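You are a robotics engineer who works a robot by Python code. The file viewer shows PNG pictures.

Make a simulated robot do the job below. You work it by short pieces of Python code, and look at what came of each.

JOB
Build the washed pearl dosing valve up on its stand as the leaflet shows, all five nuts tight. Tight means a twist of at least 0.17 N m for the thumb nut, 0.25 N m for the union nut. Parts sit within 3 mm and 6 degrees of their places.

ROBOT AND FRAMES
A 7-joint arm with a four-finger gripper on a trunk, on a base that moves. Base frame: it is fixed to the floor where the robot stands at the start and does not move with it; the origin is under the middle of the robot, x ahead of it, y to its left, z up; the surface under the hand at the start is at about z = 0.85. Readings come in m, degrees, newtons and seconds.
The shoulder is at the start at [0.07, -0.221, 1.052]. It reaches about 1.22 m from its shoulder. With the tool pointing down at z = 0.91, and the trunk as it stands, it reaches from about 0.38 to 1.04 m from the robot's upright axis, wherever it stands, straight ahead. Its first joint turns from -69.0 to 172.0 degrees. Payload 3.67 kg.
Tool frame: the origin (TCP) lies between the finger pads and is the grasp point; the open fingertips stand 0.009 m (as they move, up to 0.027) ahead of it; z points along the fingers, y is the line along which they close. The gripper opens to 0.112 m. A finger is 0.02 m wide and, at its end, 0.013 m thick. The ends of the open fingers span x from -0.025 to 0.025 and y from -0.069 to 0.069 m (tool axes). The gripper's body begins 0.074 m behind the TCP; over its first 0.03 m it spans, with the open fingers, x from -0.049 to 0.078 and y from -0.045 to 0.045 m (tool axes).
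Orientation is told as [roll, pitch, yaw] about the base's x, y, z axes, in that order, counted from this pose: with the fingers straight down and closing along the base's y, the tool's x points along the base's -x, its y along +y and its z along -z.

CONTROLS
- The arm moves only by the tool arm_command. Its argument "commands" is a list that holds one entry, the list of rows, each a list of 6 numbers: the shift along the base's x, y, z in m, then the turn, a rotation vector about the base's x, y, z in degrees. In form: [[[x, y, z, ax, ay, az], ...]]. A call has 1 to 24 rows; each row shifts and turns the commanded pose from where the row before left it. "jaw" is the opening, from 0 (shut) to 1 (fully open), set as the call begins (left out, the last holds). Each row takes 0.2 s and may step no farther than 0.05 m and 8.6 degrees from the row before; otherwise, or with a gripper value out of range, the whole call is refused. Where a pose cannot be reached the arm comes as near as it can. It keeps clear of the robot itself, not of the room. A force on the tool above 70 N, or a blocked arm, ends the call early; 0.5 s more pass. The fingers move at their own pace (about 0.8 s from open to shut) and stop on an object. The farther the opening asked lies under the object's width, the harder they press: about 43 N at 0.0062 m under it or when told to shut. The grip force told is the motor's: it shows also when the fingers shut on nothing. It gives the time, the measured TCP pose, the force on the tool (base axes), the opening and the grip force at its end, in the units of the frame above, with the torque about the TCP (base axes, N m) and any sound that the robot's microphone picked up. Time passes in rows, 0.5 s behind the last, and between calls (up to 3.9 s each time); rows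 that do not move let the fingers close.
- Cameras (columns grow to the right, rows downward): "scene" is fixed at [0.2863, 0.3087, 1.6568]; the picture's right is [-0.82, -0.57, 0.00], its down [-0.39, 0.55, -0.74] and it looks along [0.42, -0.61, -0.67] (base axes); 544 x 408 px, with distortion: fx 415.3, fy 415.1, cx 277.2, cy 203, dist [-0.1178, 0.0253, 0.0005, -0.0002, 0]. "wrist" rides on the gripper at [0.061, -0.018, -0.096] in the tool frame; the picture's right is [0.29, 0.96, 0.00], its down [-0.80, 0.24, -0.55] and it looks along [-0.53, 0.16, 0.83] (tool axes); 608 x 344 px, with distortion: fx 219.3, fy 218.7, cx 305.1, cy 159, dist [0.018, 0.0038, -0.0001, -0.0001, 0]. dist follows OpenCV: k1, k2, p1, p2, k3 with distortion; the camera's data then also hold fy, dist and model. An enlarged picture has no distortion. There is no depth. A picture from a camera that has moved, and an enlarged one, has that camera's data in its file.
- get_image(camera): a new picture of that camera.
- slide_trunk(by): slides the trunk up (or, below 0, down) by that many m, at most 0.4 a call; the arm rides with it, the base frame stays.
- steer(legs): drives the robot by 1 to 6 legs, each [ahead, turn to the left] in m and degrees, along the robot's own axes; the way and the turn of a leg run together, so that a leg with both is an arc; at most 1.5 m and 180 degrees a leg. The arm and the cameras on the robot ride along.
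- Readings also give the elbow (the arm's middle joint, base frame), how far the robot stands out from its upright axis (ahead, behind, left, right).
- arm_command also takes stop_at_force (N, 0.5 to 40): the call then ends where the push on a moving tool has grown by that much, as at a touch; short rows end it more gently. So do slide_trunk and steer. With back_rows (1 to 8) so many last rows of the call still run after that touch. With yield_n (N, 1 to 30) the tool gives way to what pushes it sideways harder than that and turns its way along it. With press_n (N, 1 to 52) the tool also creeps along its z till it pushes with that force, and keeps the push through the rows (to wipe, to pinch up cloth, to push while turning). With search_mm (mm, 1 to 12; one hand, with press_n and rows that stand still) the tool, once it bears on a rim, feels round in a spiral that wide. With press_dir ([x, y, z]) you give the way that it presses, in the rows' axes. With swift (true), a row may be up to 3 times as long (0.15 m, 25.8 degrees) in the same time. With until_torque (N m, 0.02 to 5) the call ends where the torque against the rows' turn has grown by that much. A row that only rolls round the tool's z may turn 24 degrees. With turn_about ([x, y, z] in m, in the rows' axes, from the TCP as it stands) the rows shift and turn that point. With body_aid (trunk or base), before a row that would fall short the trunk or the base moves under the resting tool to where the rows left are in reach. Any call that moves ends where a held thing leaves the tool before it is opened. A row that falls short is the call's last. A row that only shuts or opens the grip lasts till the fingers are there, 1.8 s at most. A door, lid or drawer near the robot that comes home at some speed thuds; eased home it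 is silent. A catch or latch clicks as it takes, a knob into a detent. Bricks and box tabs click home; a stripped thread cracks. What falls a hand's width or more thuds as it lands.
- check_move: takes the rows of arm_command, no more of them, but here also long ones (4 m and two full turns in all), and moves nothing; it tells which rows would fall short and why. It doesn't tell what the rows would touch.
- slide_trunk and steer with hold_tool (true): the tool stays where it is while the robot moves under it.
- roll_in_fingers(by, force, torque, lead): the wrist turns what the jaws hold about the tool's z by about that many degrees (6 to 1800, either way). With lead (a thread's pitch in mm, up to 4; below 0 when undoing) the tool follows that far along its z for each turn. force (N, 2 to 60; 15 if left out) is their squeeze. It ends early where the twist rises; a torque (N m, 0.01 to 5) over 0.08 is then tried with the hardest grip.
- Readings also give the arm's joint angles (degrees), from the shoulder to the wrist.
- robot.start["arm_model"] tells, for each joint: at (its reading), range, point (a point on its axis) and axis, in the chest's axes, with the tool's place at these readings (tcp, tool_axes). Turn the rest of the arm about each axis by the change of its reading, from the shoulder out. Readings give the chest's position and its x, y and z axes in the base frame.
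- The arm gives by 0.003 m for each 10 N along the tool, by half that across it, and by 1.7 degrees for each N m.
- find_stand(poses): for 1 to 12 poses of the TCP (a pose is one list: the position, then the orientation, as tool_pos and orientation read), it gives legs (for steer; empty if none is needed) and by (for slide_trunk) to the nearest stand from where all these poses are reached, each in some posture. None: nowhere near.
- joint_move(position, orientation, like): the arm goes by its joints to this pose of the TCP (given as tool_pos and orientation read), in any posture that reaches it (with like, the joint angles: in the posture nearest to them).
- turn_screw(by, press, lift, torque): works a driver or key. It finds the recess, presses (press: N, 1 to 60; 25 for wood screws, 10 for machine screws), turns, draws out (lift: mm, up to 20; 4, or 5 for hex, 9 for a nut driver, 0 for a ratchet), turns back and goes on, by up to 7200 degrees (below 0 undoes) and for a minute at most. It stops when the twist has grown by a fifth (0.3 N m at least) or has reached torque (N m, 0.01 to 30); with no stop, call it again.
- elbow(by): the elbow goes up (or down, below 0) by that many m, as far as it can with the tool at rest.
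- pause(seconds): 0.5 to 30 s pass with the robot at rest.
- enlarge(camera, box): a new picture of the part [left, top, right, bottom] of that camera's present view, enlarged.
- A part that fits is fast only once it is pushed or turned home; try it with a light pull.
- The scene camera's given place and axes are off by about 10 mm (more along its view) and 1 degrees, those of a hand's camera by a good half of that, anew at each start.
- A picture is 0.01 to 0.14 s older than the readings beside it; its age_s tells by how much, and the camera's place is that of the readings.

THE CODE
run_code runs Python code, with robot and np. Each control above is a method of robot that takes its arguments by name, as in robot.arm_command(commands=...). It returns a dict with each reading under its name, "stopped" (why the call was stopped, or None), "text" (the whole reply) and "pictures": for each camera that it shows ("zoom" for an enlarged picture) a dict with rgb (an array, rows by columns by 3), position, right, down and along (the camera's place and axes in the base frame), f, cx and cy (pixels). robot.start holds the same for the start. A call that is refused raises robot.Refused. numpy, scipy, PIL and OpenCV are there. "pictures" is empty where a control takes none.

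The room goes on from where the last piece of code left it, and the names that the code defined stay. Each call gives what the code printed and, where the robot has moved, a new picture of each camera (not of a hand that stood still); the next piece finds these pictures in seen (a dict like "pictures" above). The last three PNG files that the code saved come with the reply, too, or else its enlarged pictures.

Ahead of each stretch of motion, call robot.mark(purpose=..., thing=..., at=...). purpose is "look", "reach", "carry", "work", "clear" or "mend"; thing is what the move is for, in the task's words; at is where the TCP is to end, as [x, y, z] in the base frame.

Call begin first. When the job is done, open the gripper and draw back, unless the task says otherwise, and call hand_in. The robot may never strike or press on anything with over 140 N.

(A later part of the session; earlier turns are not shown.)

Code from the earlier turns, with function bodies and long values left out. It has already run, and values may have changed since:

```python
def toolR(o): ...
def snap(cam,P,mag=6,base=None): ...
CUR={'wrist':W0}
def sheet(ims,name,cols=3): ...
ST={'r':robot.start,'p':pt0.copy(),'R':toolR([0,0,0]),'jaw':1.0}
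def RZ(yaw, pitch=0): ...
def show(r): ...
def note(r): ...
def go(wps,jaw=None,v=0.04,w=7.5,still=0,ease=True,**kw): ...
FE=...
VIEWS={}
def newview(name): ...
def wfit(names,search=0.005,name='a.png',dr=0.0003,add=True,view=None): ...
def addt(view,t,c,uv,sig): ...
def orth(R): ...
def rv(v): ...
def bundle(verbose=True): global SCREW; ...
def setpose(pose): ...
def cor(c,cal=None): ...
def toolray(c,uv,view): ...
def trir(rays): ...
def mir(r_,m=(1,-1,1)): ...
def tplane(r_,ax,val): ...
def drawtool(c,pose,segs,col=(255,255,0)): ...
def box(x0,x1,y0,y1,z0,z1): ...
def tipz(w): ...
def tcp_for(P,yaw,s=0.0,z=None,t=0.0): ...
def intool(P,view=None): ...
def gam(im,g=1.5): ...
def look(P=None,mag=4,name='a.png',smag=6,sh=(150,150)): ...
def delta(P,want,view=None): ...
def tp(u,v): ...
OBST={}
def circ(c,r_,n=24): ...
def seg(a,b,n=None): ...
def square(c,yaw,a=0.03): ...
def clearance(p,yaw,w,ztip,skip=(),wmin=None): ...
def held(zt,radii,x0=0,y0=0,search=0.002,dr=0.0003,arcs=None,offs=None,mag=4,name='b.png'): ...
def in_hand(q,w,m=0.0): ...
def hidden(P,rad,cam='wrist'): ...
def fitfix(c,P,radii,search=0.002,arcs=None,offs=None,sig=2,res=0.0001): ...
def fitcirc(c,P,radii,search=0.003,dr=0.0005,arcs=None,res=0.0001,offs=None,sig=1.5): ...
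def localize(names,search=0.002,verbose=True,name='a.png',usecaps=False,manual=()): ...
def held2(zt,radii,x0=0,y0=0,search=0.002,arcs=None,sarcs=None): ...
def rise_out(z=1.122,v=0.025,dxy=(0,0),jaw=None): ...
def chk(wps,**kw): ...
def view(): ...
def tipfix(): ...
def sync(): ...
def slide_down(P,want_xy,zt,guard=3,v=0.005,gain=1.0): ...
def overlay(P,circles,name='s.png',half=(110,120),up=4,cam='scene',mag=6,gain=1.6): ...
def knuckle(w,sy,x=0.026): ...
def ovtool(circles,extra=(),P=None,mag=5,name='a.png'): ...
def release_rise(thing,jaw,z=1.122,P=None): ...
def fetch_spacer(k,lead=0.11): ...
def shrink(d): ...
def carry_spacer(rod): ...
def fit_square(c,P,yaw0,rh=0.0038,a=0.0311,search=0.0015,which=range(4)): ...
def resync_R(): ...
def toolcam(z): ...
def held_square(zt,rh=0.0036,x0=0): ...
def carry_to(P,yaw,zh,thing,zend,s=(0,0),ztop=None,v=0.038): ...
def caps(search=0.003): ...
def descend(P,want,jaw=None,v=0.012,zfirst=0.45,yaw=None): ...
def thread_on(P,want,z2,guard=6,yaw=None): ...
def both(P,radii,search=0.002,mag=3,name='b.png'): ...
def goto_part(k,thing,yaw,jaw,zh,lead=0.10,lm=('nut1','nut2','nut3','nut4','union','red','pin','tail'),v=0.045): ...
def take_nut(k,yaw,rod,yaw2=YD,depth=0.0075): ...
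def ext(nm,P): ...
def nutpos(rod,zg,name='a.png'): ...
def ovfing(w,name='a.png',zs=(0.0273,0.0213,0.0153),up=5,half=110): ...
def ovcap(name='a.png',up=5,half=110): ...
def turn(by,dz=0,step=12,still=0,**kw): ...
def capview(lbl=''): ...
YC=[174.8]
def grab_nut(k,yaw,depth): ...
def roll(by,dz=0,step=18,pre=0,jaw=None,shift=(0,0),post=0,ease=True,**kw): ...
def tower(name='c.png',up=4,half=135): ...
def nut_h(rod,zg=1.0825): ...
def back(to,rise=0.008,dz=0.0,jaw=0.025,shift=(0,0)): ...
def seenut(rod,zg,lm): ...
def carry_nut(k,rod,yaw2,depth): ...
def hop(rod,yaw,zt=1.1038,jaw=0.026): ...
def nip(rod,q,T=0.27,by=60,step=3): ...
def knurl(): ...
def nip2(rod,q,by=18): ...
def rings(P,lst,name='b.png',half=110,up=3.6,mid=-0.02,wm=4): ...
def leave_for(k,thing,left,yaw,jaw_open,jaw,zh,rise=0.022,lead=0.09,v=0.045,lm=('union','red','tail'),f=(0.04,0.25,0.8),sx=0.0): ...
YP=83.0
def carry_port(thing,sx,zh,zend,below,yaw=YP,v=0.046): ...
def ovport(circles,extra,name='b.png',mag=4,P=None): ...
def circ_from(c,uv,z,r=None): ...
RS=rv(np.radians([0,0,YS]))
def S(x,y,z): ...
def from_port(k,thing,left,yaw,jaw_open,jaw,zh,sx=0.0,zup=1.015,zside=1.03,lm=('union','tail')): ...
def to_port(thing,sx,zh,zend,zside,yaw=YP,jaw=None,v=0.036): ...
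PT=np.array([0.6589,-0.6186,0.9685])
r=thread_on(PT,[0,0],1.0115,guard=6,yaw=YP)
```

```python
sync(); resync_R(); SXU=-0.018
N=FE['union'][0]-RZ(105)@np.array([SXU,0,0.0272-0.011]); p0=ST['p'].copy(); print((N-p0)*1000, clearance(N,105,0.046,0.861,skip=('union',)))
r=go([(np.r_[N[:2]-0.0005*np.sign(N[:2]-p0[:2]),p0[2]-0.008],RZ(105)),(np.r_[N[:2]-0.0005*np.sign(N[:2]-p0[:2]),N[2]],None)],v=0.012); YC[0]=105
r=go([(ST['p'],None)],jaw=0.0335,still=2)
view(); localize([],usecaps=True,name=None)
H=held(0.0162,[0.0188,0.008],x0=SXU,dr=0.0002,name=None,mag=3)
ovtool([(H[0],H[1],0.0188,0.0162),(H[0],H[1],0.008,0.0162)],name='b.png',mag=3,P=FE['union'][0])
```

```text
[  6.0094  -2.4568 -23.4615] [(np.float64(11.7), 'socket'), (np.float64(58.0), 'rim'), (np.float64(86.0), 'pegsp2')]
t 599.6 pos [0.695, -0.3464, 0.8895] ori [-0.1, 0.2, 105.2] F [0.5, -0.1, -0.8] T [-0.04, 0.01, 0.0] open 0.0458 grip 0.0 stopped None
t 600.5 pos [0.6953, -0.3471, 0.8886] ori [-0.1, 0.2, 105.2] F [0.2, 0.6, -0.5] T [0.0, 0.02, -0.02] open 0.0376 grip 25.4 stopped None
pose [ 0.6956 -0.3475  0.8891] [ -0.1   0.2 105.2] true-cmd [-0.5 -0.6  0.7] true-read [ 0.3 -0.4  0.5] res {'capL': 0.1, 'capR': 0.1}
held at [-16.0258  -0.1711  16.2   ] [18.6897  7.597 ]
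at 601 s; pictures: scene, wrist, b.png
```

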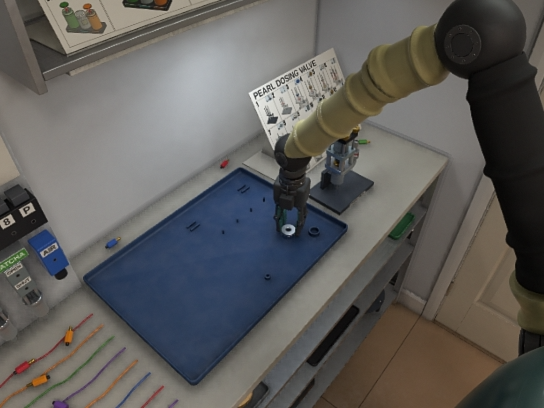

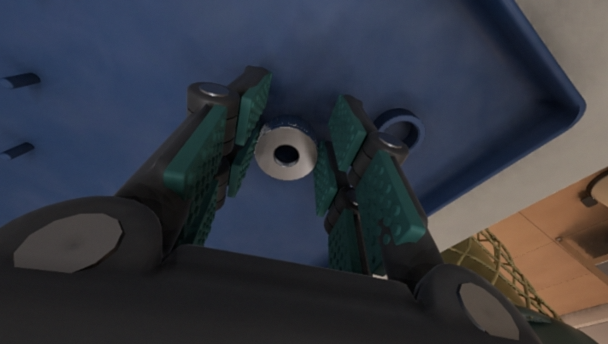

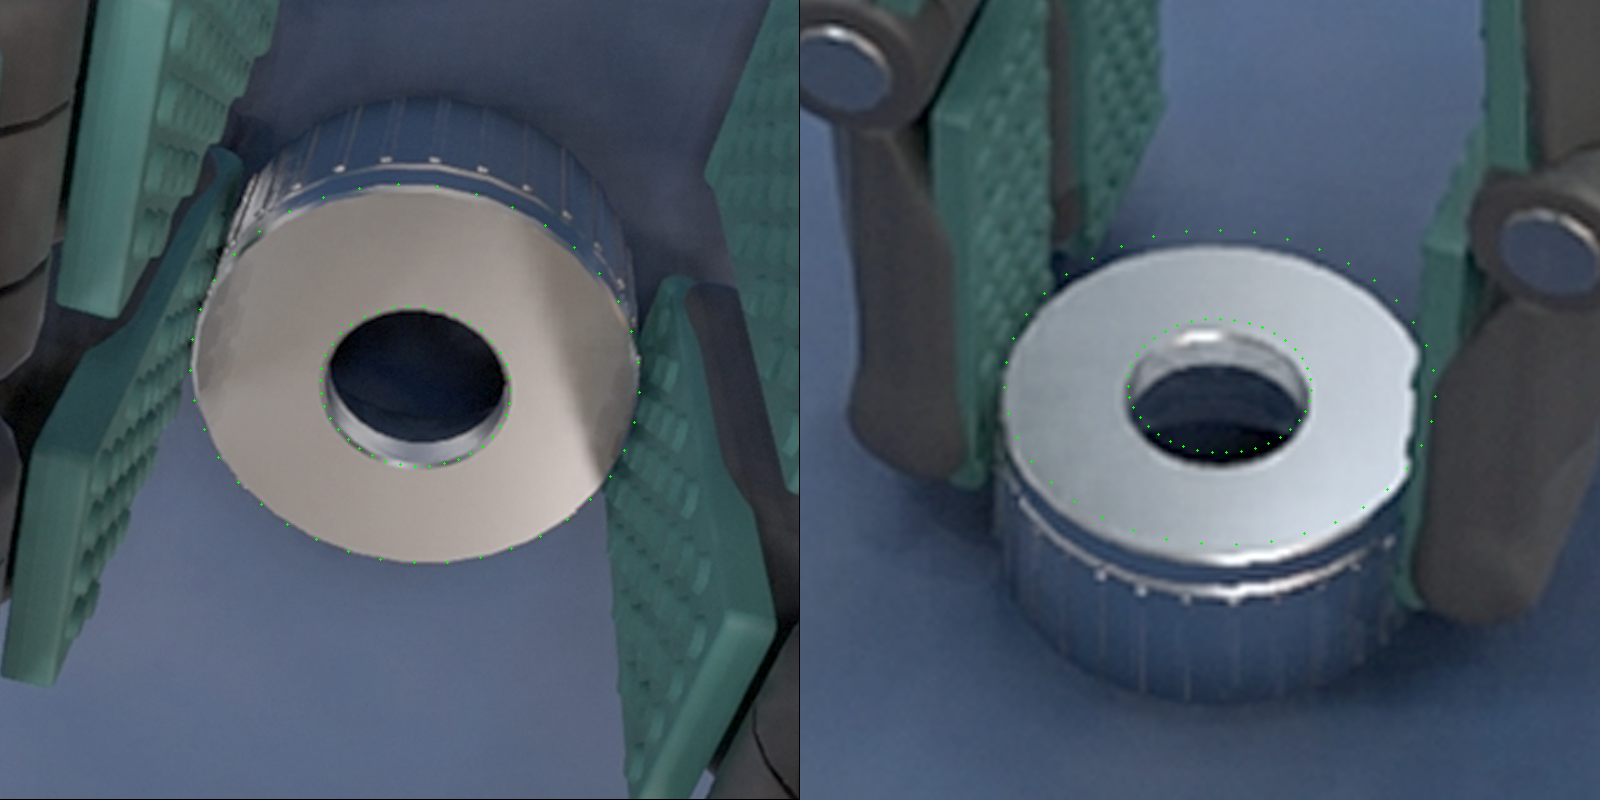

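```python
HU=held2(0.017,[0.0188,0.008],x0=-0.0165)
del OBST['union']; sync()
def to_port(thing,sx,zh,zend,zside,yaw=YP,jaw=None,v=0.036):
    N=np.r_[PT[:2],0]-RZ(yaw)@np.array([sx,0,0]); N[2]=0; Z=lambda z:np.array([0,0,z])
    robot.mark(purpose='carry',thing=thing,at=[float(N[0]),float(N[1]),zend])
    p0=ST['p'].copy(); y0=YC[0]; u=np.r_[(S(-118,30,0)-p0)[:2],0]; u/=np.linalg.norm(u)
    wps=[(p0+Z(0.04),None),(p0+0.03*u+Z(0.08),None),(S(-118,30,zside-0.015),RZ(y0+0.2*(yaw-y0))),(S(-106,-70,zside),RZ(y0+0.4*(yaw-y0))),(S(-52,-110,zside),RZ(y0+0.7*(yaw-y0))),(N+RS@np.array([-0.008,-0.006,0])+Z(zside-0.002),RZ(yaw)),(N+Z(zh+0.009),None),(N+Z(zh),None)]
    assert chk(wps,v=v); r=go(wps,v=v,still=1,jaw=jaw); YC[0]=yaw; return r
r=to_port('union nut',HU[0],1.044,0.993,1.064,yaw=123)
view(); print(r['joint angles'],r['elbow'])
H=held(HU[2],[0.0188,0.008],x0=HU[0],dr=0.0002,name=None,mag=3)
ovtool([(H[0],H[1],0.0188,HU[2]),(H[0],H[1],0.0188,HU[2]+0.0185)],[(np.r_[PT[:2],0.9615],0.0137),(np.r_[PT[:2],0.9693],0.0128),(np.r_[PT[:2],1.0022],0.0044)],name='b.png',mag=3,P=PT+[0,0,0.028])
```

```text
held: wrist [-16.5314  -0.0886  17.    ] scene [-16.9522  -0.1796  16.9988] both [-16.7153  -0.1571  17.2452] [0.0928 0.0928]
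16 every row is in reach
t 604.3 pos [0.6671, -0.6324, 1.0462] ori [0.0, 0.2, 123.0] F [-1.0, 0.0, -1.8] T [-0.02, 0.0, -0.03] open 0.0376 grip 25.5 stopped None
[158.3, 23.5, -23.6, 90.8, -12.9, -59.8, -147.6] [0.2756, -0.443, 1.4771]
held at [-16.8568  -0.0189  17.2452] [18.5257  8.1806]
at 604 s; pictures: scene, wrist, b.png
```

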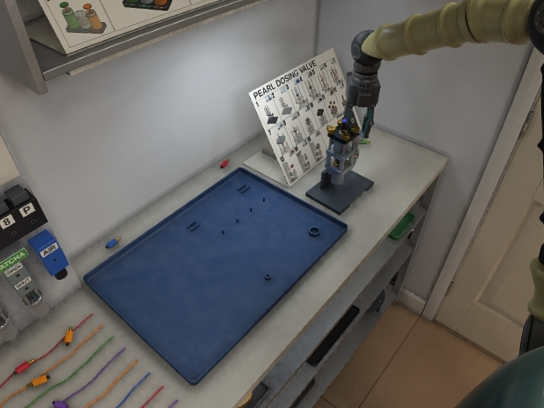

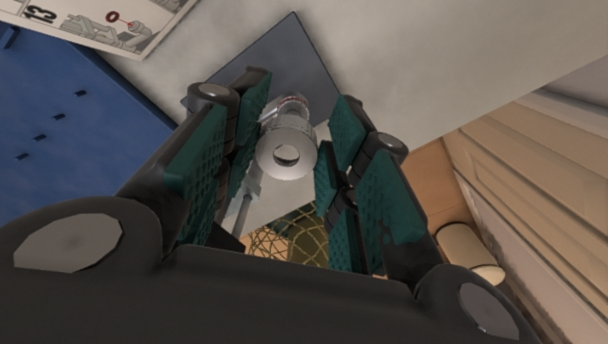

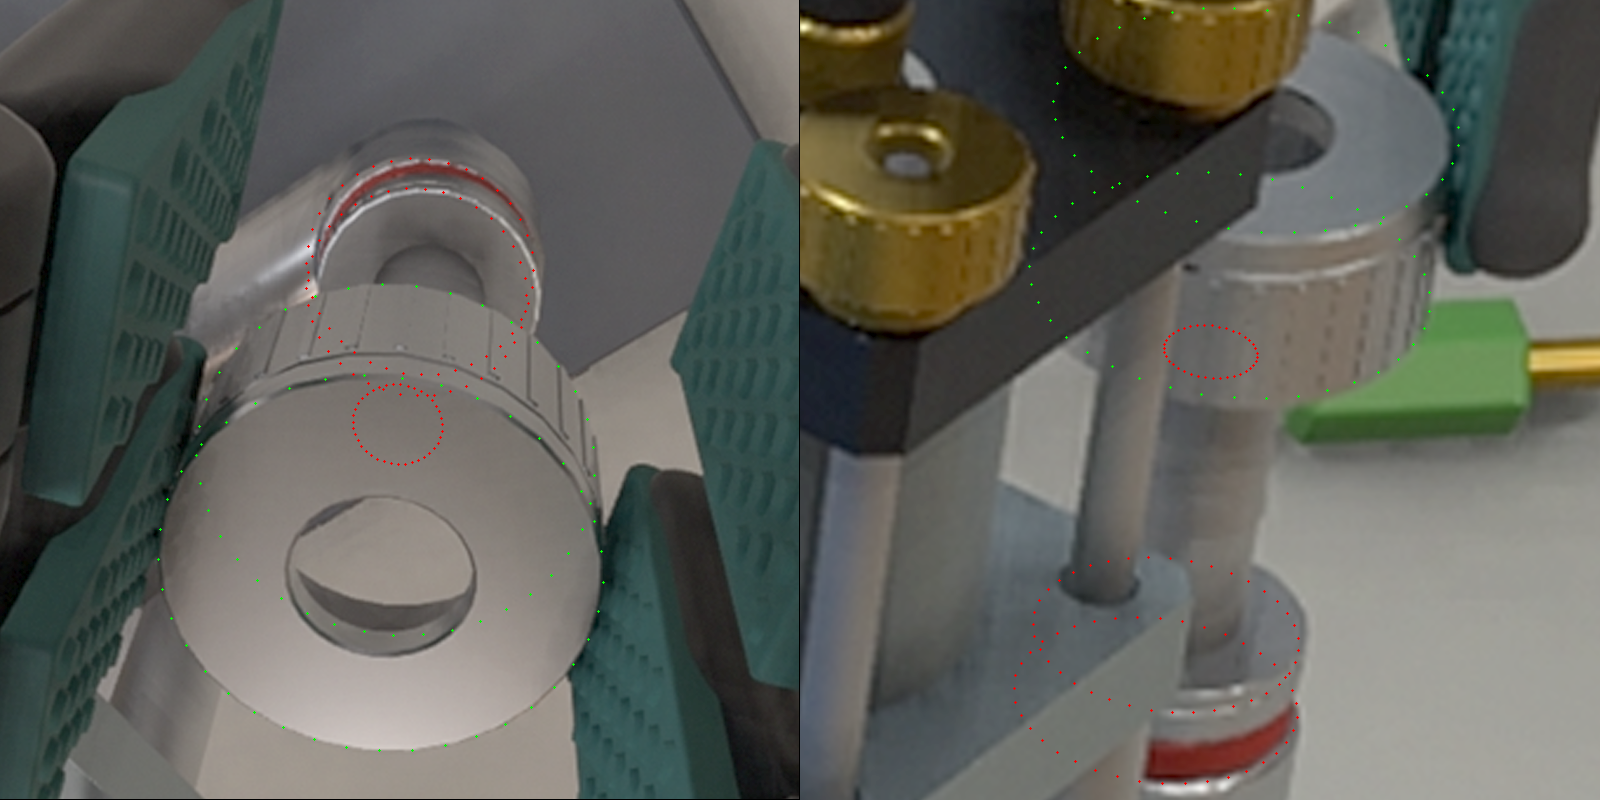

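```python
p,R=VIEWS[CUR['name']]['pose']; q=intool(PT); print(q*1000)
PA=PT+R@np.array([0.0006,0.0011,0])
robot.mark(purpose='carry',thing='union nut',at=[0.668,-0.633,0.995])
r=thread_on(PA,[-0.0168,-0.0001],1.012,guard=4,yaw=123)
view()
H=held(HU[2],[0.0188,0.008],x0=HU[0],dr=0.0002,name=None,mag=3)
ovtool([(H[0],H[1],0.0188,HU[2]),(H[0],H[1],0.0188,HU[2]+0.0185)],[(np.r_[PT[:2],0.9615],0.0137),(np.r_[PT[:2],0.9693],0.0128),(np.r_[PT[:2],1.0022],0.0044)],name='b.png',mag=3,P=PT+[0,0,0.015])
```

```text
[-16.3108  -0.6389  77.6435]
need [ 0.2703 -1.4464  0.    ] shift [ 0.1568 -0.8389  0.    ]
t 606.8 pos [0.6669, -0.6333, 1.0101] ori [0.0, 0.2, 123.0] F [0.6, -0.8, -0.9] T [-0.03, 0.01, 0.0] open 0.0376 grip 24.9 stopped None
held at [-16.9369  -0.0175  17.2452] [18.5472  8.152 ]
at 607 s; pictures: scene, wrist, b.png
```

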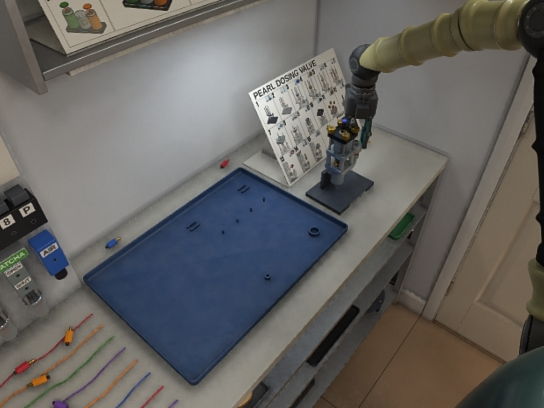

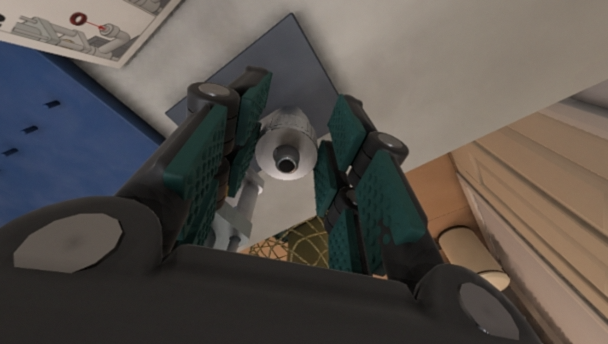

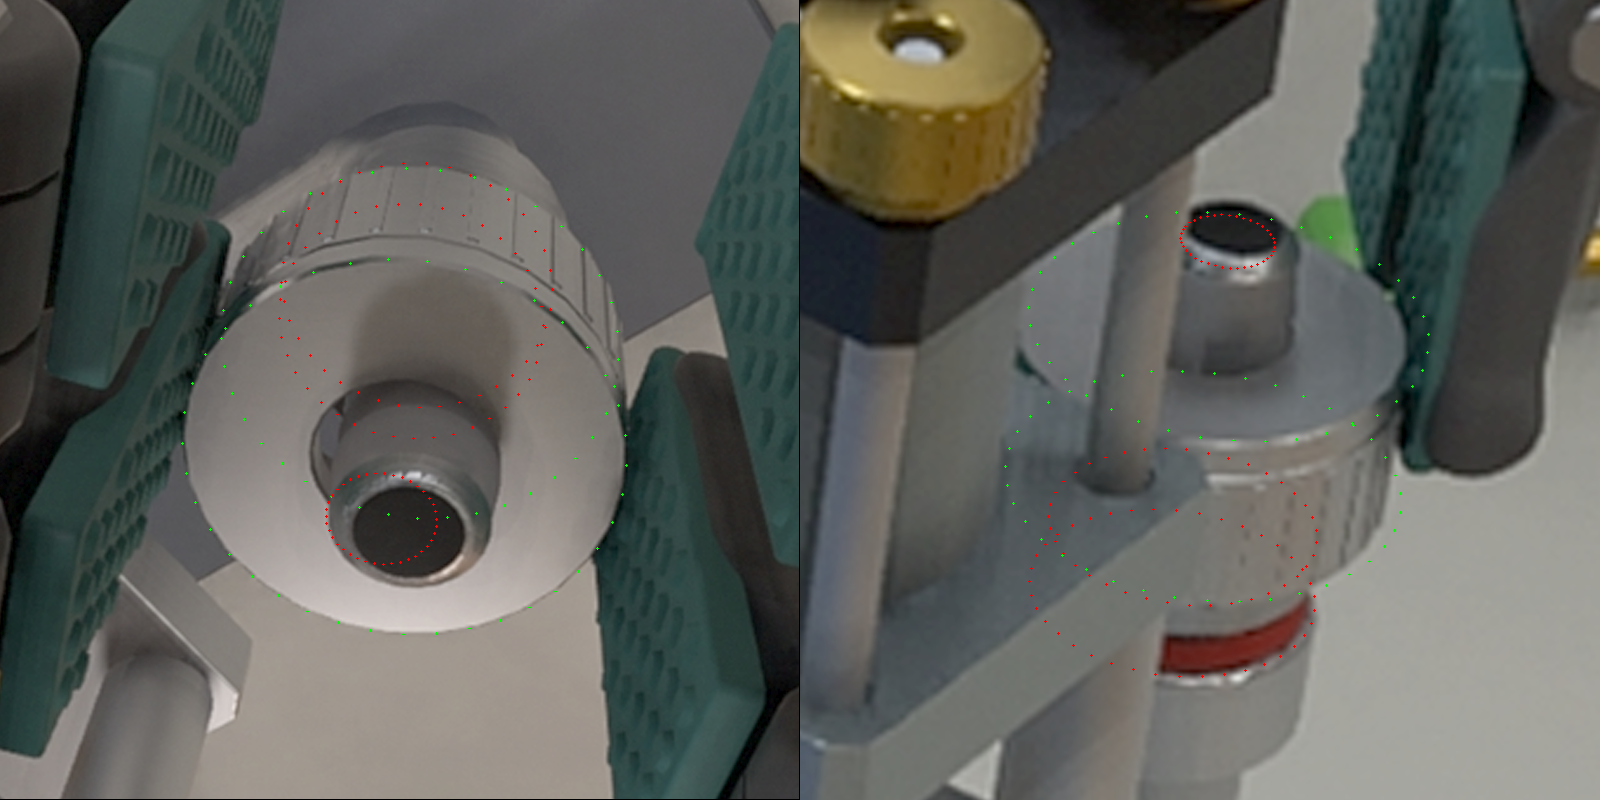

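```python
p,R=VIEWS[CUR['name']]['pose']
Ts=both(np.r_[PT[:2],1.0025]+R@np.array([0,0.0015,0]),[0.0044],search=0.002,mag=4,name='a.png'); print('stem top',intool(Ts)*1000)
Hn=held2(HU[2],[0.0188],x0=HU[0],search=0.002)
```

```text
both [ 0.6579 -0.6198  1.0035] [0.8075 0.8075]
stem top [-16.2515   0.178    6.5042]
held: wrist [-16.9127  -0.032   17.2445] scene [-17.0322  -1.648   17.2441] both [-16.8204  -0.8138  17.3272] [0.7907 0.7907]
at 607 s; pictures: a.png, b.png
```

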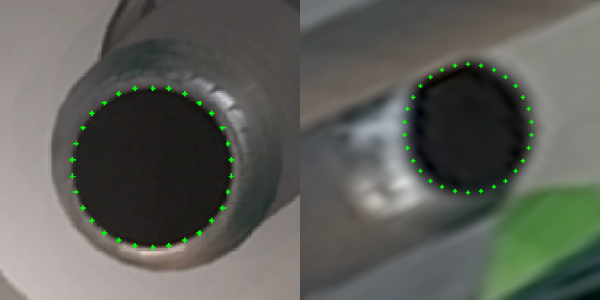

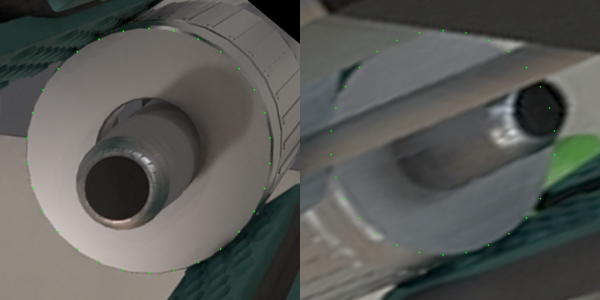

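```python
d=shrink(R@np.array([0.0005,0.001,0])); d[2]=0
rows=[list(map(float,np.r_[d[0],d[1],-0.001,0,0,0])),[0,0,-0.003,0,0,0],[0,0,-0.003,0,0,0]]+[[0,0,-0.002,0,0,0]]*7
r=robot.arm_command(commands=[rows],stop_at_force=5); note(r); show(r); ST['p']=np.array(r['tool_pos']); print(r['text'][-260:])
view()
def seeun(name='b.png'):
    p,R=VIEWS[CUR['name']]['pose']
    H=held(HU[2],[0.0188],x0=HU[0],dr=0.0002,name=None,mag=3)
    ovtool([(H[0],H[1],0.0188,HU[2]),(H[0],H[1],0.0188,HU[2]+0.0185)],[(np.r_[PT[:2],0.9615],0.0137),(np.r_[PT[:2],1.003],0.0044)],name=name,mag=3,P=PT+[0,0,0.008])
seeun()
```

```text
t 608.7 pos [0.6686, -0.6343, 0.997] ori [0.0, 0.2, 123.0] F [0.7, -1.2, -0.4] T [-0.02, -0.05, 0.0] open 0.0373 grip 24.1 stopped stopped in row 7: the force on the tool changed by as much as was asked; the commanded pose now lies on the row's line, as far along as the tool got
osition: [-0.0008, -0.0017, 1.05]
chest axes: [[1.0, 0.0, -0.0003], [0.0, 1.0, 0.0007], [0.0003, -0.0007, 1.0]]
stopped in row 7: the force on the tool changed by as much as was asked; the commanded pose now lies on the row's line, as far along as the tool got
held at [-17.4703  -0.0456  17.2452] [18.5025]
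at 609 s; pictures: scene, wrist, b.png
```

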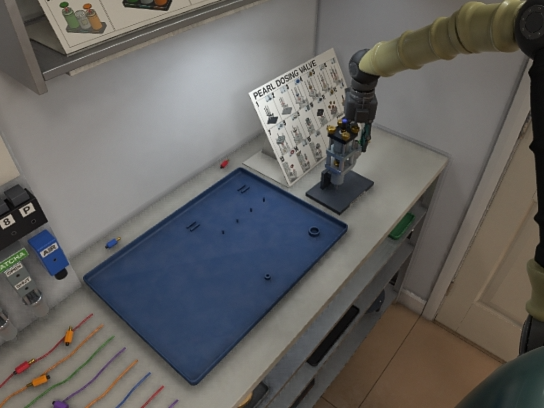

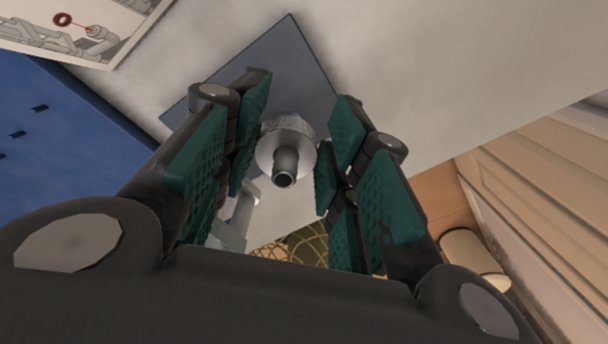

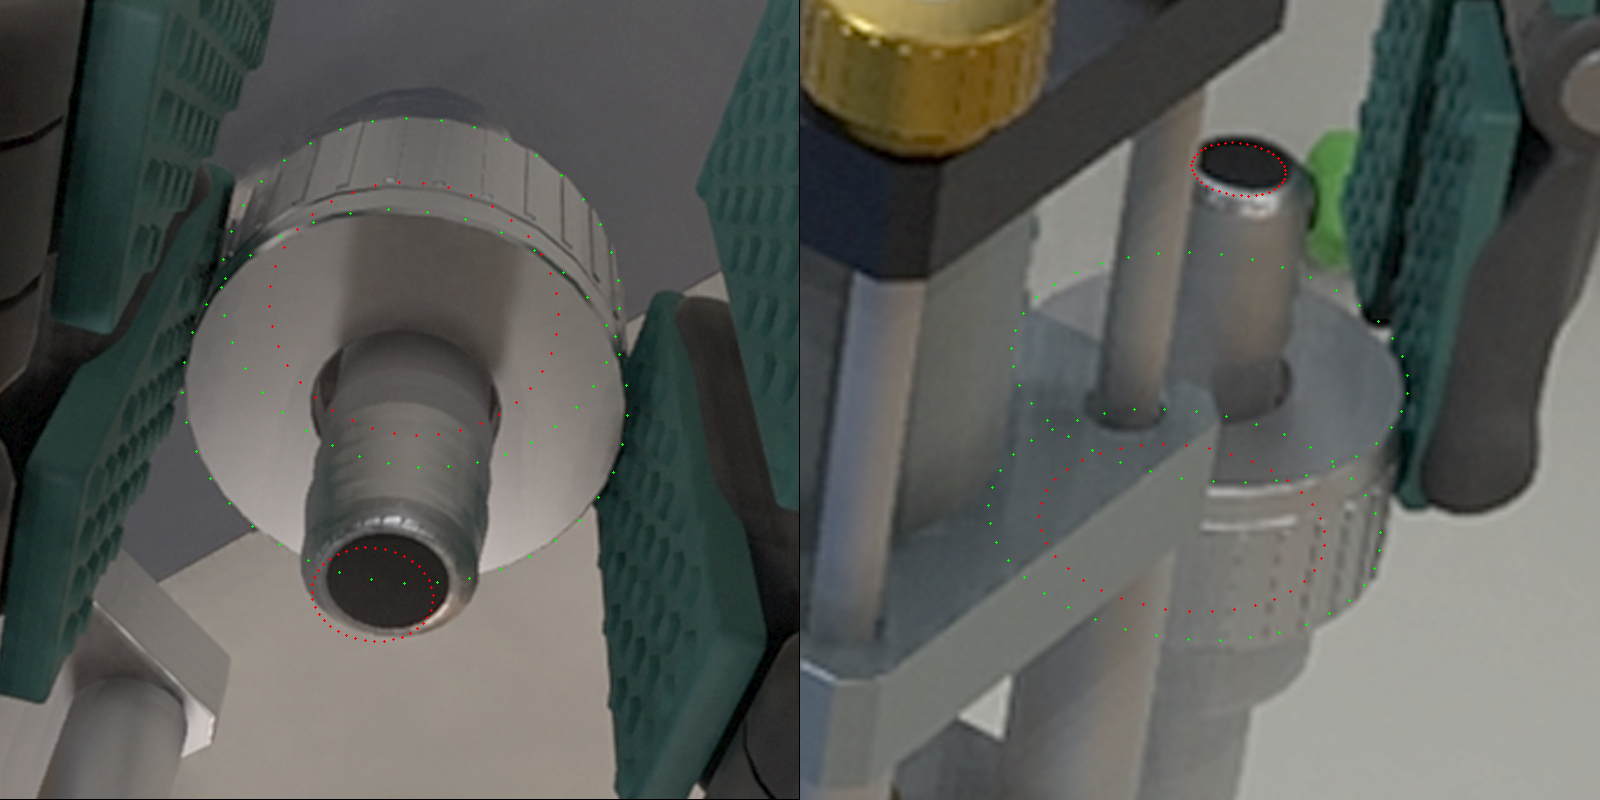

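```python
def orbit(by,dz=0,step=8.4,pre=0,jaw=None,arm=None,shift=(0,0),ease=True,post=0,**kw):
    n=int(np.ceil(abs(by)/step+(0.8 if ease else 0))); wt=np.ones(n)
    if ease and n>=3: wt[0]=0.7; wt[-1]=0.5
    wt/=wt.sum(); R=ST['R']; a=R@np.array([arm[0],arm[1],0]); a[2]=0
    rows=[[0]*6]*pre+[list(map(float,np.r_[shift[0]*w,shift[1]*w,dz*w,0,0,by*w])) for w in wt]+[[0]*6]*post
    if jaw is not None: kw['jaw']=float(jaw/0.1124); ST['jaw']=jaw
    y0=YC[0]; r=robot.arm_command(commands=[rows],turn_about=[float(x) for x in a],**kw); y=r['orientation'][2]
    YC[0]=y if r['stopped'] else y0+by; ST['R']=RZ(YC[0]); ST['p']=np.array(r['tool_pos']); note(r); show(r)
    a2=toolR(r['orientation'])@np.array([arm[0],arm[1],0]); F=np.array(r.get('mean force',r['ft_force'])); Tn=r['torque'][2]+np.cross(-a2,F)[2]
    print('   axis by reading',np.round(np.array(r['tool_pos'])+a2,4),'twist about the nut',round(Tn,3)); r['Tn']=Tn; return r
ARM=[-0.0172,0.0]
robot.mark(purpose='work',thing='union nut',at=[0.646,-0.630,0.996])
YC[0]=123; ST['R']=RZ(123)
r=orbit(-81,dz=-0.0007,arm=ARM,until_torque=0.3); UT=123-YC[0]
view(); seeun()
```

```text
t 611.3 pos [0.6447, -0.631, 0.9964] ori [0.0, 0.1, 42.0] F [-5.0, -1.2, -2.2] T [-0.06, 0.03, 0.11] open 0.0373 grip 23.3 stopped None
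   axis by reading [ 0.6575 -0.6195  0.9964] twist about the nut 0.068
held at [-17.395   -0.0118  17.2452] [18.5382]
at 611 s; pictures: scene, wrist, b.png
```

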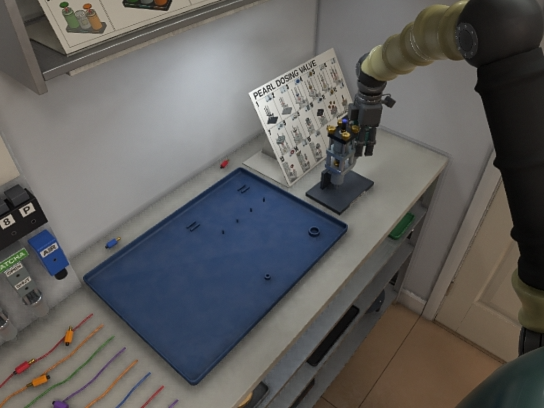

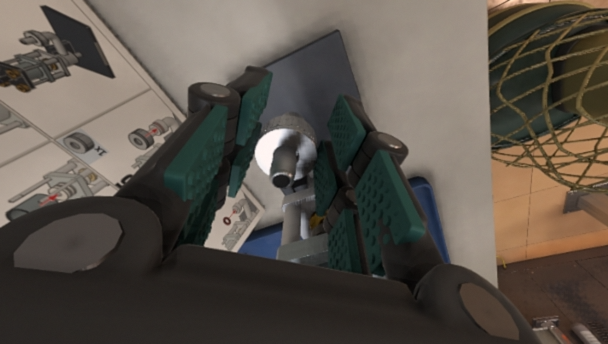

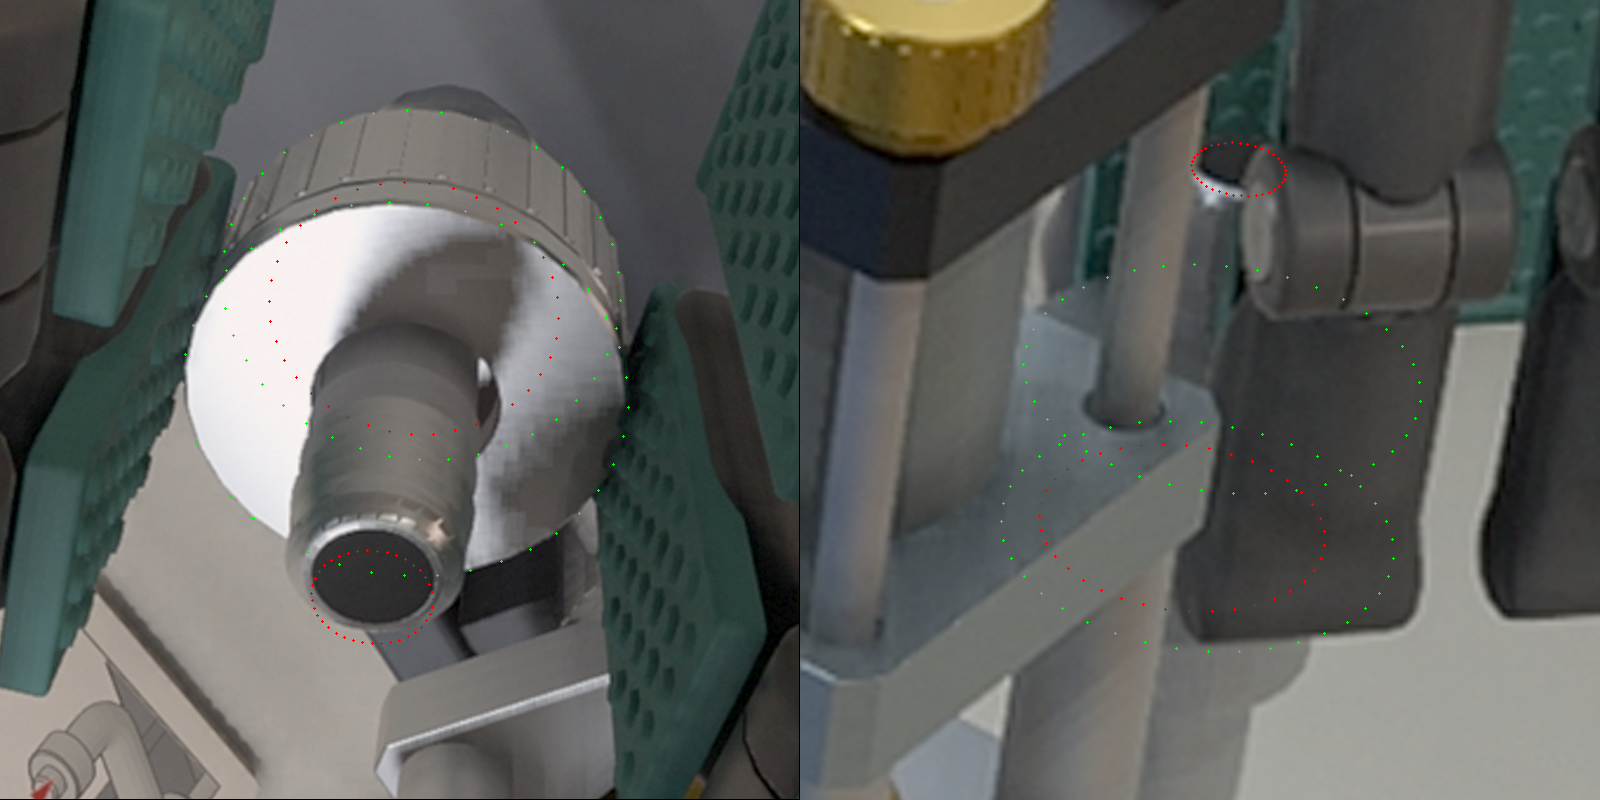

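```python
AX=np.array([0.6587,-0.6190])
def unz(zg):
    view(); P=np.r_[AX,zg]; z=snap('scene',P)
    Q,rr,ov=fitcirc(z,P,[0.0186],search=0.002,dr=0.0,sig=2)
    c=z['position']; d=Q-c; t=((P-c)[:2]@d[:2])/(d[:2]@d[:2]); X=c+t*d
    p,R=VIEWS[CUR['name']]['pose']; zt=p[2]-X[2]
    H=held(zt,[0.0186],x0=ARM[0],dr=0.0,name=None,mag=3,search=0.003)
    print('   union top',np.round(X,4),'in hand',np.round(H*1000,1)); return X,H,ov
ovs=[]; zg=0.9785
r=orbit(127-YC[0],dz=-0.0003,pre=2,jaw=0.045,arm=ARM,shift=(0.0006,-0.0012)); ARM=[-0.0186,0]
X,H,ov=unz(zg); ovs.append(ov)
for i in range(3):
    assert abs(H[0]-ARM[0])<0.003 and abs(H[1])<0.003
    y0=YC[0]; r=orbit(-88,dz=-0.00037,pre=2,jaw=0.0335,arm=ARM,until_torque=0.35); UT+=y0-YC[0]
    if r['stopped']: break
    r=orbit(88,pre=2,jaw=0.045,arm=ARM)
    X,H,ov=unz(X[2]-0.0004); ovs.append(ov)
print(UT); sheet(ovs,'a.png',4)
```

```text
t 615.0 pos [0.6709, -0.6341, 0.9977] ori [-0.1, -0.2, 127.3] F [0.2, -0.3, -0.8] T [-0.01, 0.01, 0.02] open 0.0447 grip 0.2 stopped None
   axis by reading [ 0.6605 -0.6204  0.9978] twist about the nut 0.02
held at [-20.0999   0.4742  18.6815] [18.6029]
   union top [ 0.659  -0.6189  0.979 ] in hand [-20.1   0.5  18.7]
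t 618.3 pos [0.6427, -0.6311, 0.9967] ori [-0.1, -0.2, 39.2] F [-3.0, -1.1, 0.8] T [-0.06, 0.07, 0.08] open 0.0374 grip 25.0 stopped None
   axis by reading [ 0.6571 -0.6193  0.9968] twist about the nut 0.061
t 622.1 pos [0.6704, -0.6351, 0.9987] ori [-0.1, -0.2, 127.2] F [-0.1, -0.4, 0.2] T [0.0, 0.0, -0.01] open 0.0454 grip 0.1 stopped None
   axis by reading [ 0.6592 -0.6203  0.9988] twist about the nut -0.016
held at [-19.9527  -0.2602  19.9771] [18.6026]
   union top [ 0.6588 -0.6189  0.9787] in hand [-20.   -0.3  20. ]
t 625.6 pos [0.6439, -0.6312, 0.9965] ori [-0.1, 0.0, 39.0] F [-3.9, -0.4, -0.2] T [-0.03, 0.04, 0.11] open 0.0377 grip 25.3 stopped None
   axis by reading [ 0.6584 -0.6195  0.9965] twist about the nut 0.07
t 629.9 pos [0.6697, -0.6344, 0.9964] ori [-0.4, -0.1, 127.4] F [0.2, 0.0, 0.2] T [0.0, 0.01, -0.02] open 0.045 grip 0.0 stopped None
   axis by reading [ 0.6584 -0.6196  0.9964] twist about the nut -0.017
held at [-19.1271   0.3398  18.1347] [18.5951]
   union top [ 0.6589 -0.6189  0.9783] in hand [-19.1   0.3  18.1]
t 633.3 pos [0.6436, -0.6315, 0.9966] ori [-0.3, -0.1, 39.2] F [-2.4, 1.6, 0.2] T [-0.07, 0.03, 0.08] open 0.038 grip 25.1 stopped None
   axis by reading [ 0.658  -0.6197  0.9966] twist about the nut 0.029
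t 636.8 pos [0.6696, -0.6325, 0.998] ori [0.0, -0.3, 127.0] F [-0.4, 0.9, 0.3] T [-0.02, -0.03, 0.01] open 0.0446 grip 0.1 stopped None
   axis by reading [ 0.6584 -0.6176  0.9981] twist about the nut 0.014
held at [-18.1958   1.0248  20.091 ] [18.5935]
   union top [ 0.6588 -0.6189  0.9779] in hand [-18.2   1.   20.1]
345
at 637 s; pictures: scene, wrist, a.png
```

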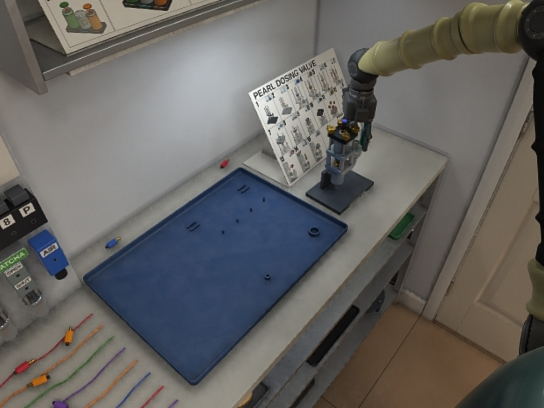

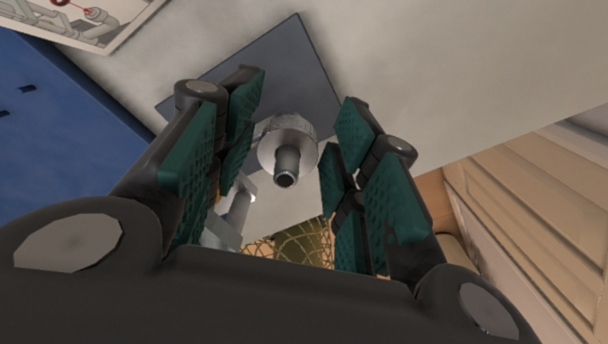

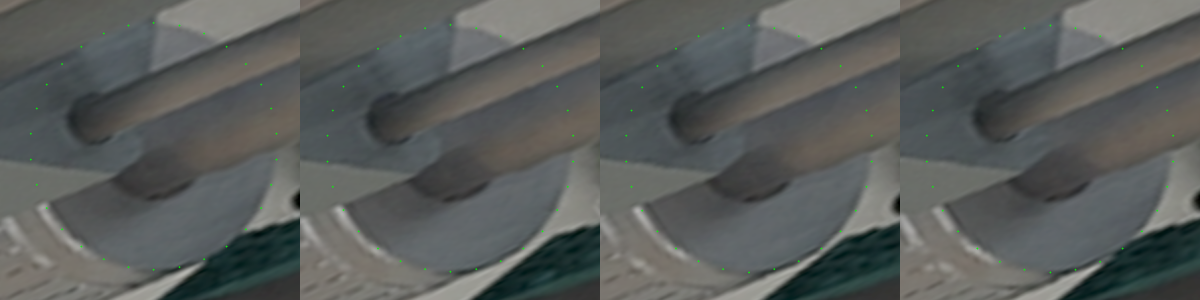

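```python
ovs=[]
for i in range(8):
    assert abs(H[0]-ARM[0])<0.003 and abs(H[1])<0.003
    y0=YC[0]; r=orbit(-88,dz=-0.00037,pre=2,jaw=0.0335,arm=ARM,until_torque=0.3); UT+=y0-YC[0]
    if r['stopped'] or r['Tn']>0.16: break
    r=orbit(88,pre=2,jaw=0.045,arm=ARM,dz=-0.0005 if H[2]>0.0195 else 0)
    X,H,ov=unz(X[2]-0.0004); ovs.append(ov)
print(UT,YC[0]); view(); seeun()
```

```text
t 640.2 pos [0.6444, -0.6307, 0.9982] ori [-0.1, -0.3, 39.0] F [1.6, 2.5, 2.1] T [0.04, -0.07, -0.02] open 0.0378 grip 25.2 stopped None
   axis by reading [ 0.6589 -0.619   0.9983] twist about the nut -0.037
t 643.5 pos [0.6708, -0.6342, 0.9972] ori [0.0, -0.2, 127.1] F [0.5, 0.0, 0.6] T [0.02, 0.0, -0.01] open 0.0442 grip 0.1 stopped None
   axis by reading [ 0.6596 -0.6194  0.9973] twist about the nut -0.003
held at [-18.7976  -0.1098  19.6181] [18.603]
   union top [ 0.6589 -0.6189  0.9776] in hand [-18.8  -0.1  19.6]
t 647.0 pos [0.6426, -0.6315, 0.9983] ori [0.0, -0.2, 39.4] F [-0.9, 0.1, 1.1] T [-0.02, -0.02, 0.02] open 0.038 grip 24.7 stopped None
   axis by reading [ 0.657  -0.6197  0.9984] twist about the nut 0.008
t 650.7 pos [0.6706, -0.6339, 0.9969] ori [-0.1, -0.3, 127.3] F [0.2, 0.8, 0.4] T [-0.03, -0.01, 0.02] open 0.0443 grip 0.1 stopped None
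   axis by reading [ 0.6593 -0.6191  0.997 ] twist about the nut 0.032
held at [-18.6565   0.4656  19.1662] [18.605]
   union top [ 0.6581 -0.6192  0.9777] in hand [-18.7   0.5  19.2]
t 654.2 pos [0.6443, -0.6304, 0.9963] ori [-0.2, -0.2, 39.1] F [-2.0, 2.3, -0.3] T [-0.08, -0.12, 0.1] open 0.0382 grip 25.5 stopped None
   axis by reading [ 0.6587 -0.6187  0.9964] twist about the nut 0.043
t 657.9 pos [0.67, -0.6346, 0.9973] ori [-0.1, -0.1, 127.2] F [0.7, -0.8, -0.9] T [0.02, -0.03, 0.0] open 0.0444 grip 0.1 stopped None
   axis by reading [ 0.6588 -0.6198  0.9973] twist about the nut 0.001
held at [-18.5774  -0.3798  21.0292] [18.5956]
   union top [ 0.6586 -0.619   0.9763] in hand [-18.6  -0.4  21. ]
t 661.3 pos [0.6423, -0.6315, 0.9963] ori [-0.3, -0.2, 39.1] F [-3.1, -1.2, -0.4] T [-0.01, 0.08, 0.05] open 0.038 grip 25.1 stopped None
   axis by reading [ 0.6567 -0.6198  0.9964] twist about the nut 0.031
t 664.8 pos [0.6701, -0.6344, 0.9961] ori [-0.1, -0.1, 127.2] F [0.7, 0.3, -0.1] T [-0.03, -0.02, -0.02] open 0.0443 grip 0.1 stopped None
   axis by reading [ 0.6589 -0.6196  0.9961] twist about the nut -0.006
held at [-18.4794  -0.1904  20.2068] [18.6005]
   union top [ 0.6586 -0.619   0.9759] in hand [-18.5  -0.2  20.2]
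t 668.1 pos [0.6441, -0.6315, 0.9953] ori [-0.2, -0.2, 39.3] F [-1.6, 1.4, 0.6] T [-0.03, 0.01, 0.06] open 0.0379 grip 25.0 stopped None
   axis by reading [ 0.6585 -0.6197  0.9954] twist about the nut 0.021
t 671.7 pos [0.6698, -0.6356, 0.9969] ori [0.0, -0.2, 127.2] F [0.0, -0.5, 0.3] T [0.02, -0.03, 0.02] open 0.0453 grip 0.1 stopped None
   axis by reading [ 0.6586 -0.6208  0.997 ] twist about the nut 0.014
held at [-19.0792   0.4332  20.8443] [18.5995]
   union top [ 0.6586 -0.619   0.9761] in hand [-19.1   0.4  20.8]
t 675.0 pos [0.6443, -0.6309, 0.9952] ori [-0.4, 0.1, 39.0] F [-4.7, -0.4, -0.2] T [-0.01, 0.08, 0.06] open 0.0376 grip 24.3 stopped None
   axis by reading [ 0.6588 -0.6192  0.9952] twist about the nut 0.011
t 679.3 pos [0.6701, -0.6347, 0.9971] ori [0.0, -0.1, 127.2] F [0.1, 0.3, -0.2] T [0.03, 0.04, 0.01] open 0.0446 grip 0.1 stopped None
   axis by reading [ 0.6589 -0.6199  0.9971] twist about the nut 0.015
held at [-18.897   -0.9027  21.9252] [18.604]
   union top [ 0.6586 -0.619   0.9752] in hand [-18.9  -0.9  21.9]
t 682.8 pos [0.6435, -0.6309, 0.9968] ori [-0.3, -0.3, 39.1] F [-2.8, -2.5, -0.1] T [-0.03, -0.01, 0.07] open 0.0368 grip 23.2 stopped None
   axis by reading [ 0.6579 -0.6192  0.9969] twist about the nut 0.073
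t 686.3 pos [0.6699, -0.6348, 0.9977] ori [-0.1, 0.0, 127.2] F [-0.3, 0.5, 0.4] T [0.01, -0.02, 0.01] open 0.0444 grip 0.1 stopped None
   axis by reading [ 0.6587 -0.62    0.9977] twist about the nut 0.011
held at [-19.2981  -0.5098  22.2055] [18.5993]
   union top [ 0.6589 -0.6189  0.9755] in hand [-19.3  -0.5  22.2]
t 689.7 pos [0.6432, -0.6308, 0.996] ori [-0.1, -0.2, 39.0] F [-3.4, -1.1, -0.1] T [-0.04, 0.07, 0.07] open 0.0369 grip 21.1 stopped None
   axis by reading [ 0.6577 -0.6191  0.9961] twist about the nut 0.046
t 693.3 pos [0.6695, -0.6335, 0.9976] ori [-0.1, -0.2, 127.2] F [0.5, 0.7, -0.7] T [-0.03, -0.03, 0.0] open 0.0446 grip 0.0 stopped None
   axis by reading [ 0.6583 -0.6187  0.9977] twist about the nut 0.015
held at [-18.7499   0.4712  23.1084] [18.5947]
   union top [ 0.6585 -0.6191  0.9745] in hand [-18.7   0.5  23.1]
1049 127
held at [-14.7133   1.3073  17.2452] [18.758]
at 693 s; pictures: scene, wrist, b.png
```

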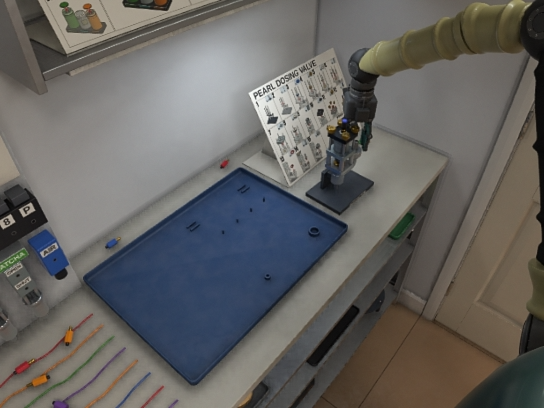

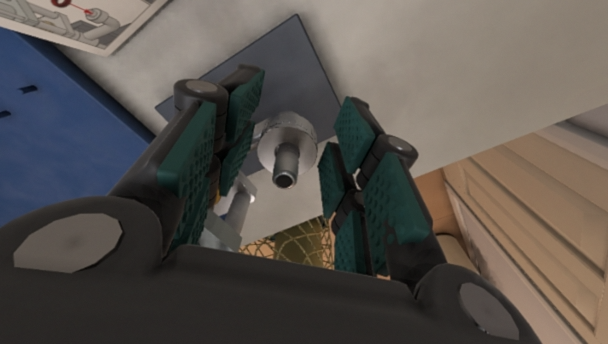

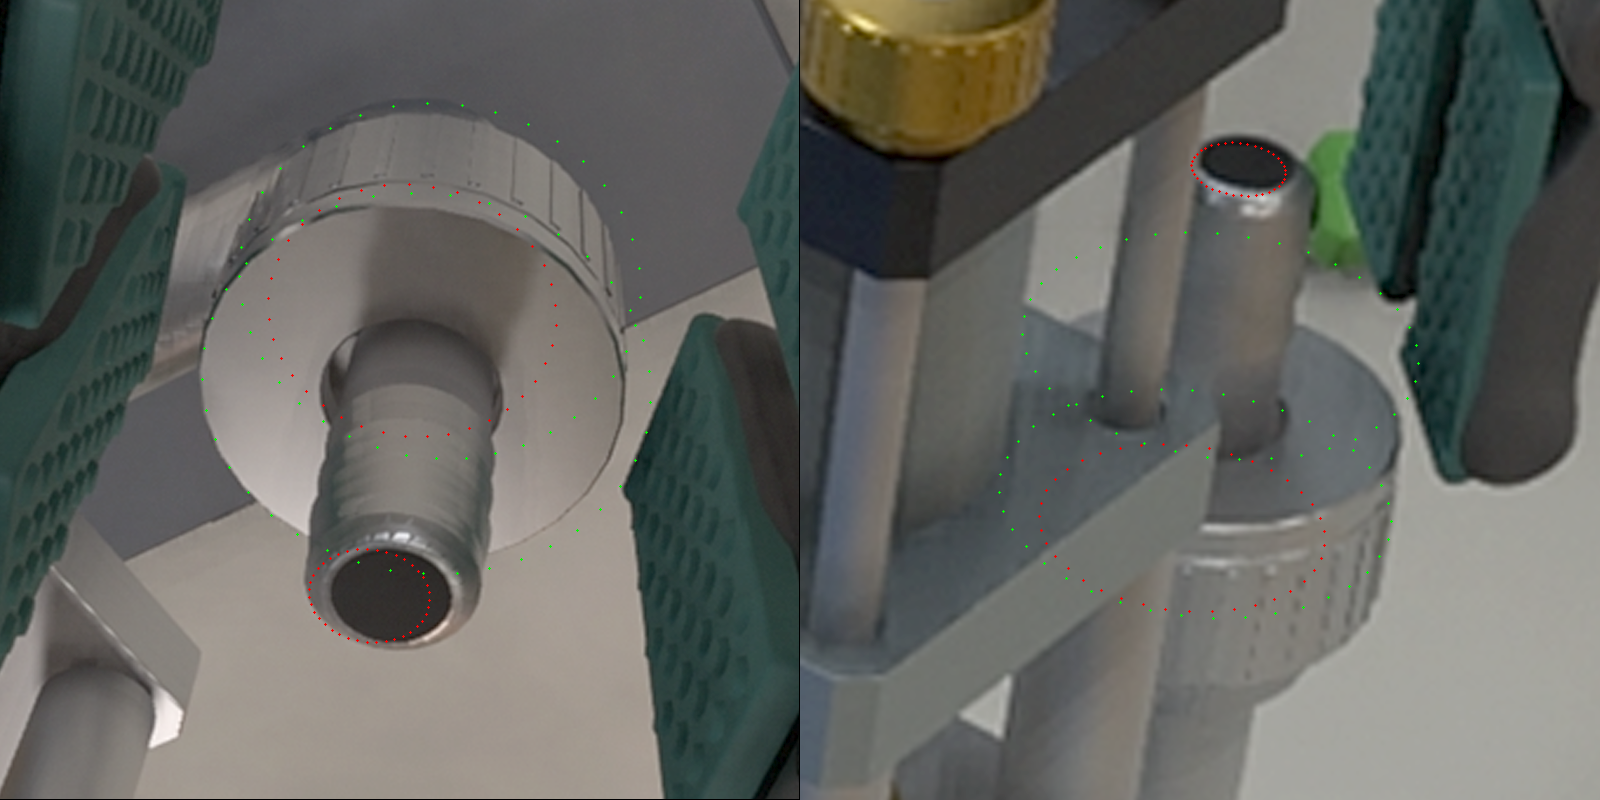

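```python
r=robot.arm_command(commands=[[[0,0,-0.003,0,0,0],[0,0,-0.003,0,0,0]]]); note(r); show(r)
X,H,ov=unz(0.9747)
y0=YC[0]; r=orbit(-88,dz=-0.00037,step=6,pre=2,jaw=0.029,arm=ARM,until_torque=0.3); UT+=y0-YC[0]
print(UT,YC[0]); print(r['text'][-300:])
```

```text
t 694.1 pos [0.6693, -0.6345, 0.9914] ori [-0.2, -0.2, 127.1] F [-0.2, -0.1, -0.2] T [0.03, 0.0, 0.01] open 0.0446 grip 0.1 stopped None
held at [-18.8237   0.5545  16.302 ] [18.5928]
   union top [ 0.6588 -0.6189  0.9751] in hand [-18.8   0.6  16.3]
t 697.1 pos [0.6557, -0.6381, 0.9919] ori [-0.2, -0.4, 83.2] F [-1.6, 0.3, -0.8] T [0.05, 0.05, -0.23] open 0.0367 grip 41.7 stopped stopped in row 11: the torque grew by the amount asked; the commanded pose is now the measured one
   axis by reading [ 0.6579 -0.6196  0.992 ] twist about the nut -0.26
1092.8 83.2
, y, heading: [-0.0009, -0.0001, -0.4]
stands out: [0.724, 0.28, 0.3, 0.728]
chest position: [-0.0, -0.0006, 1.0495]
chest axes: [[1.0, 0.0001, -0.0003], [-0.0001, 1.0, 0.0005], [0.0003, -0.0005, 1.0]]
stopped in row 11: the torque grew by the amount asked; the commanded pose is now the measured one
at 697 s; pictures: scene, wrist, 1383_zoom.png, 1384_zoom.png
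```

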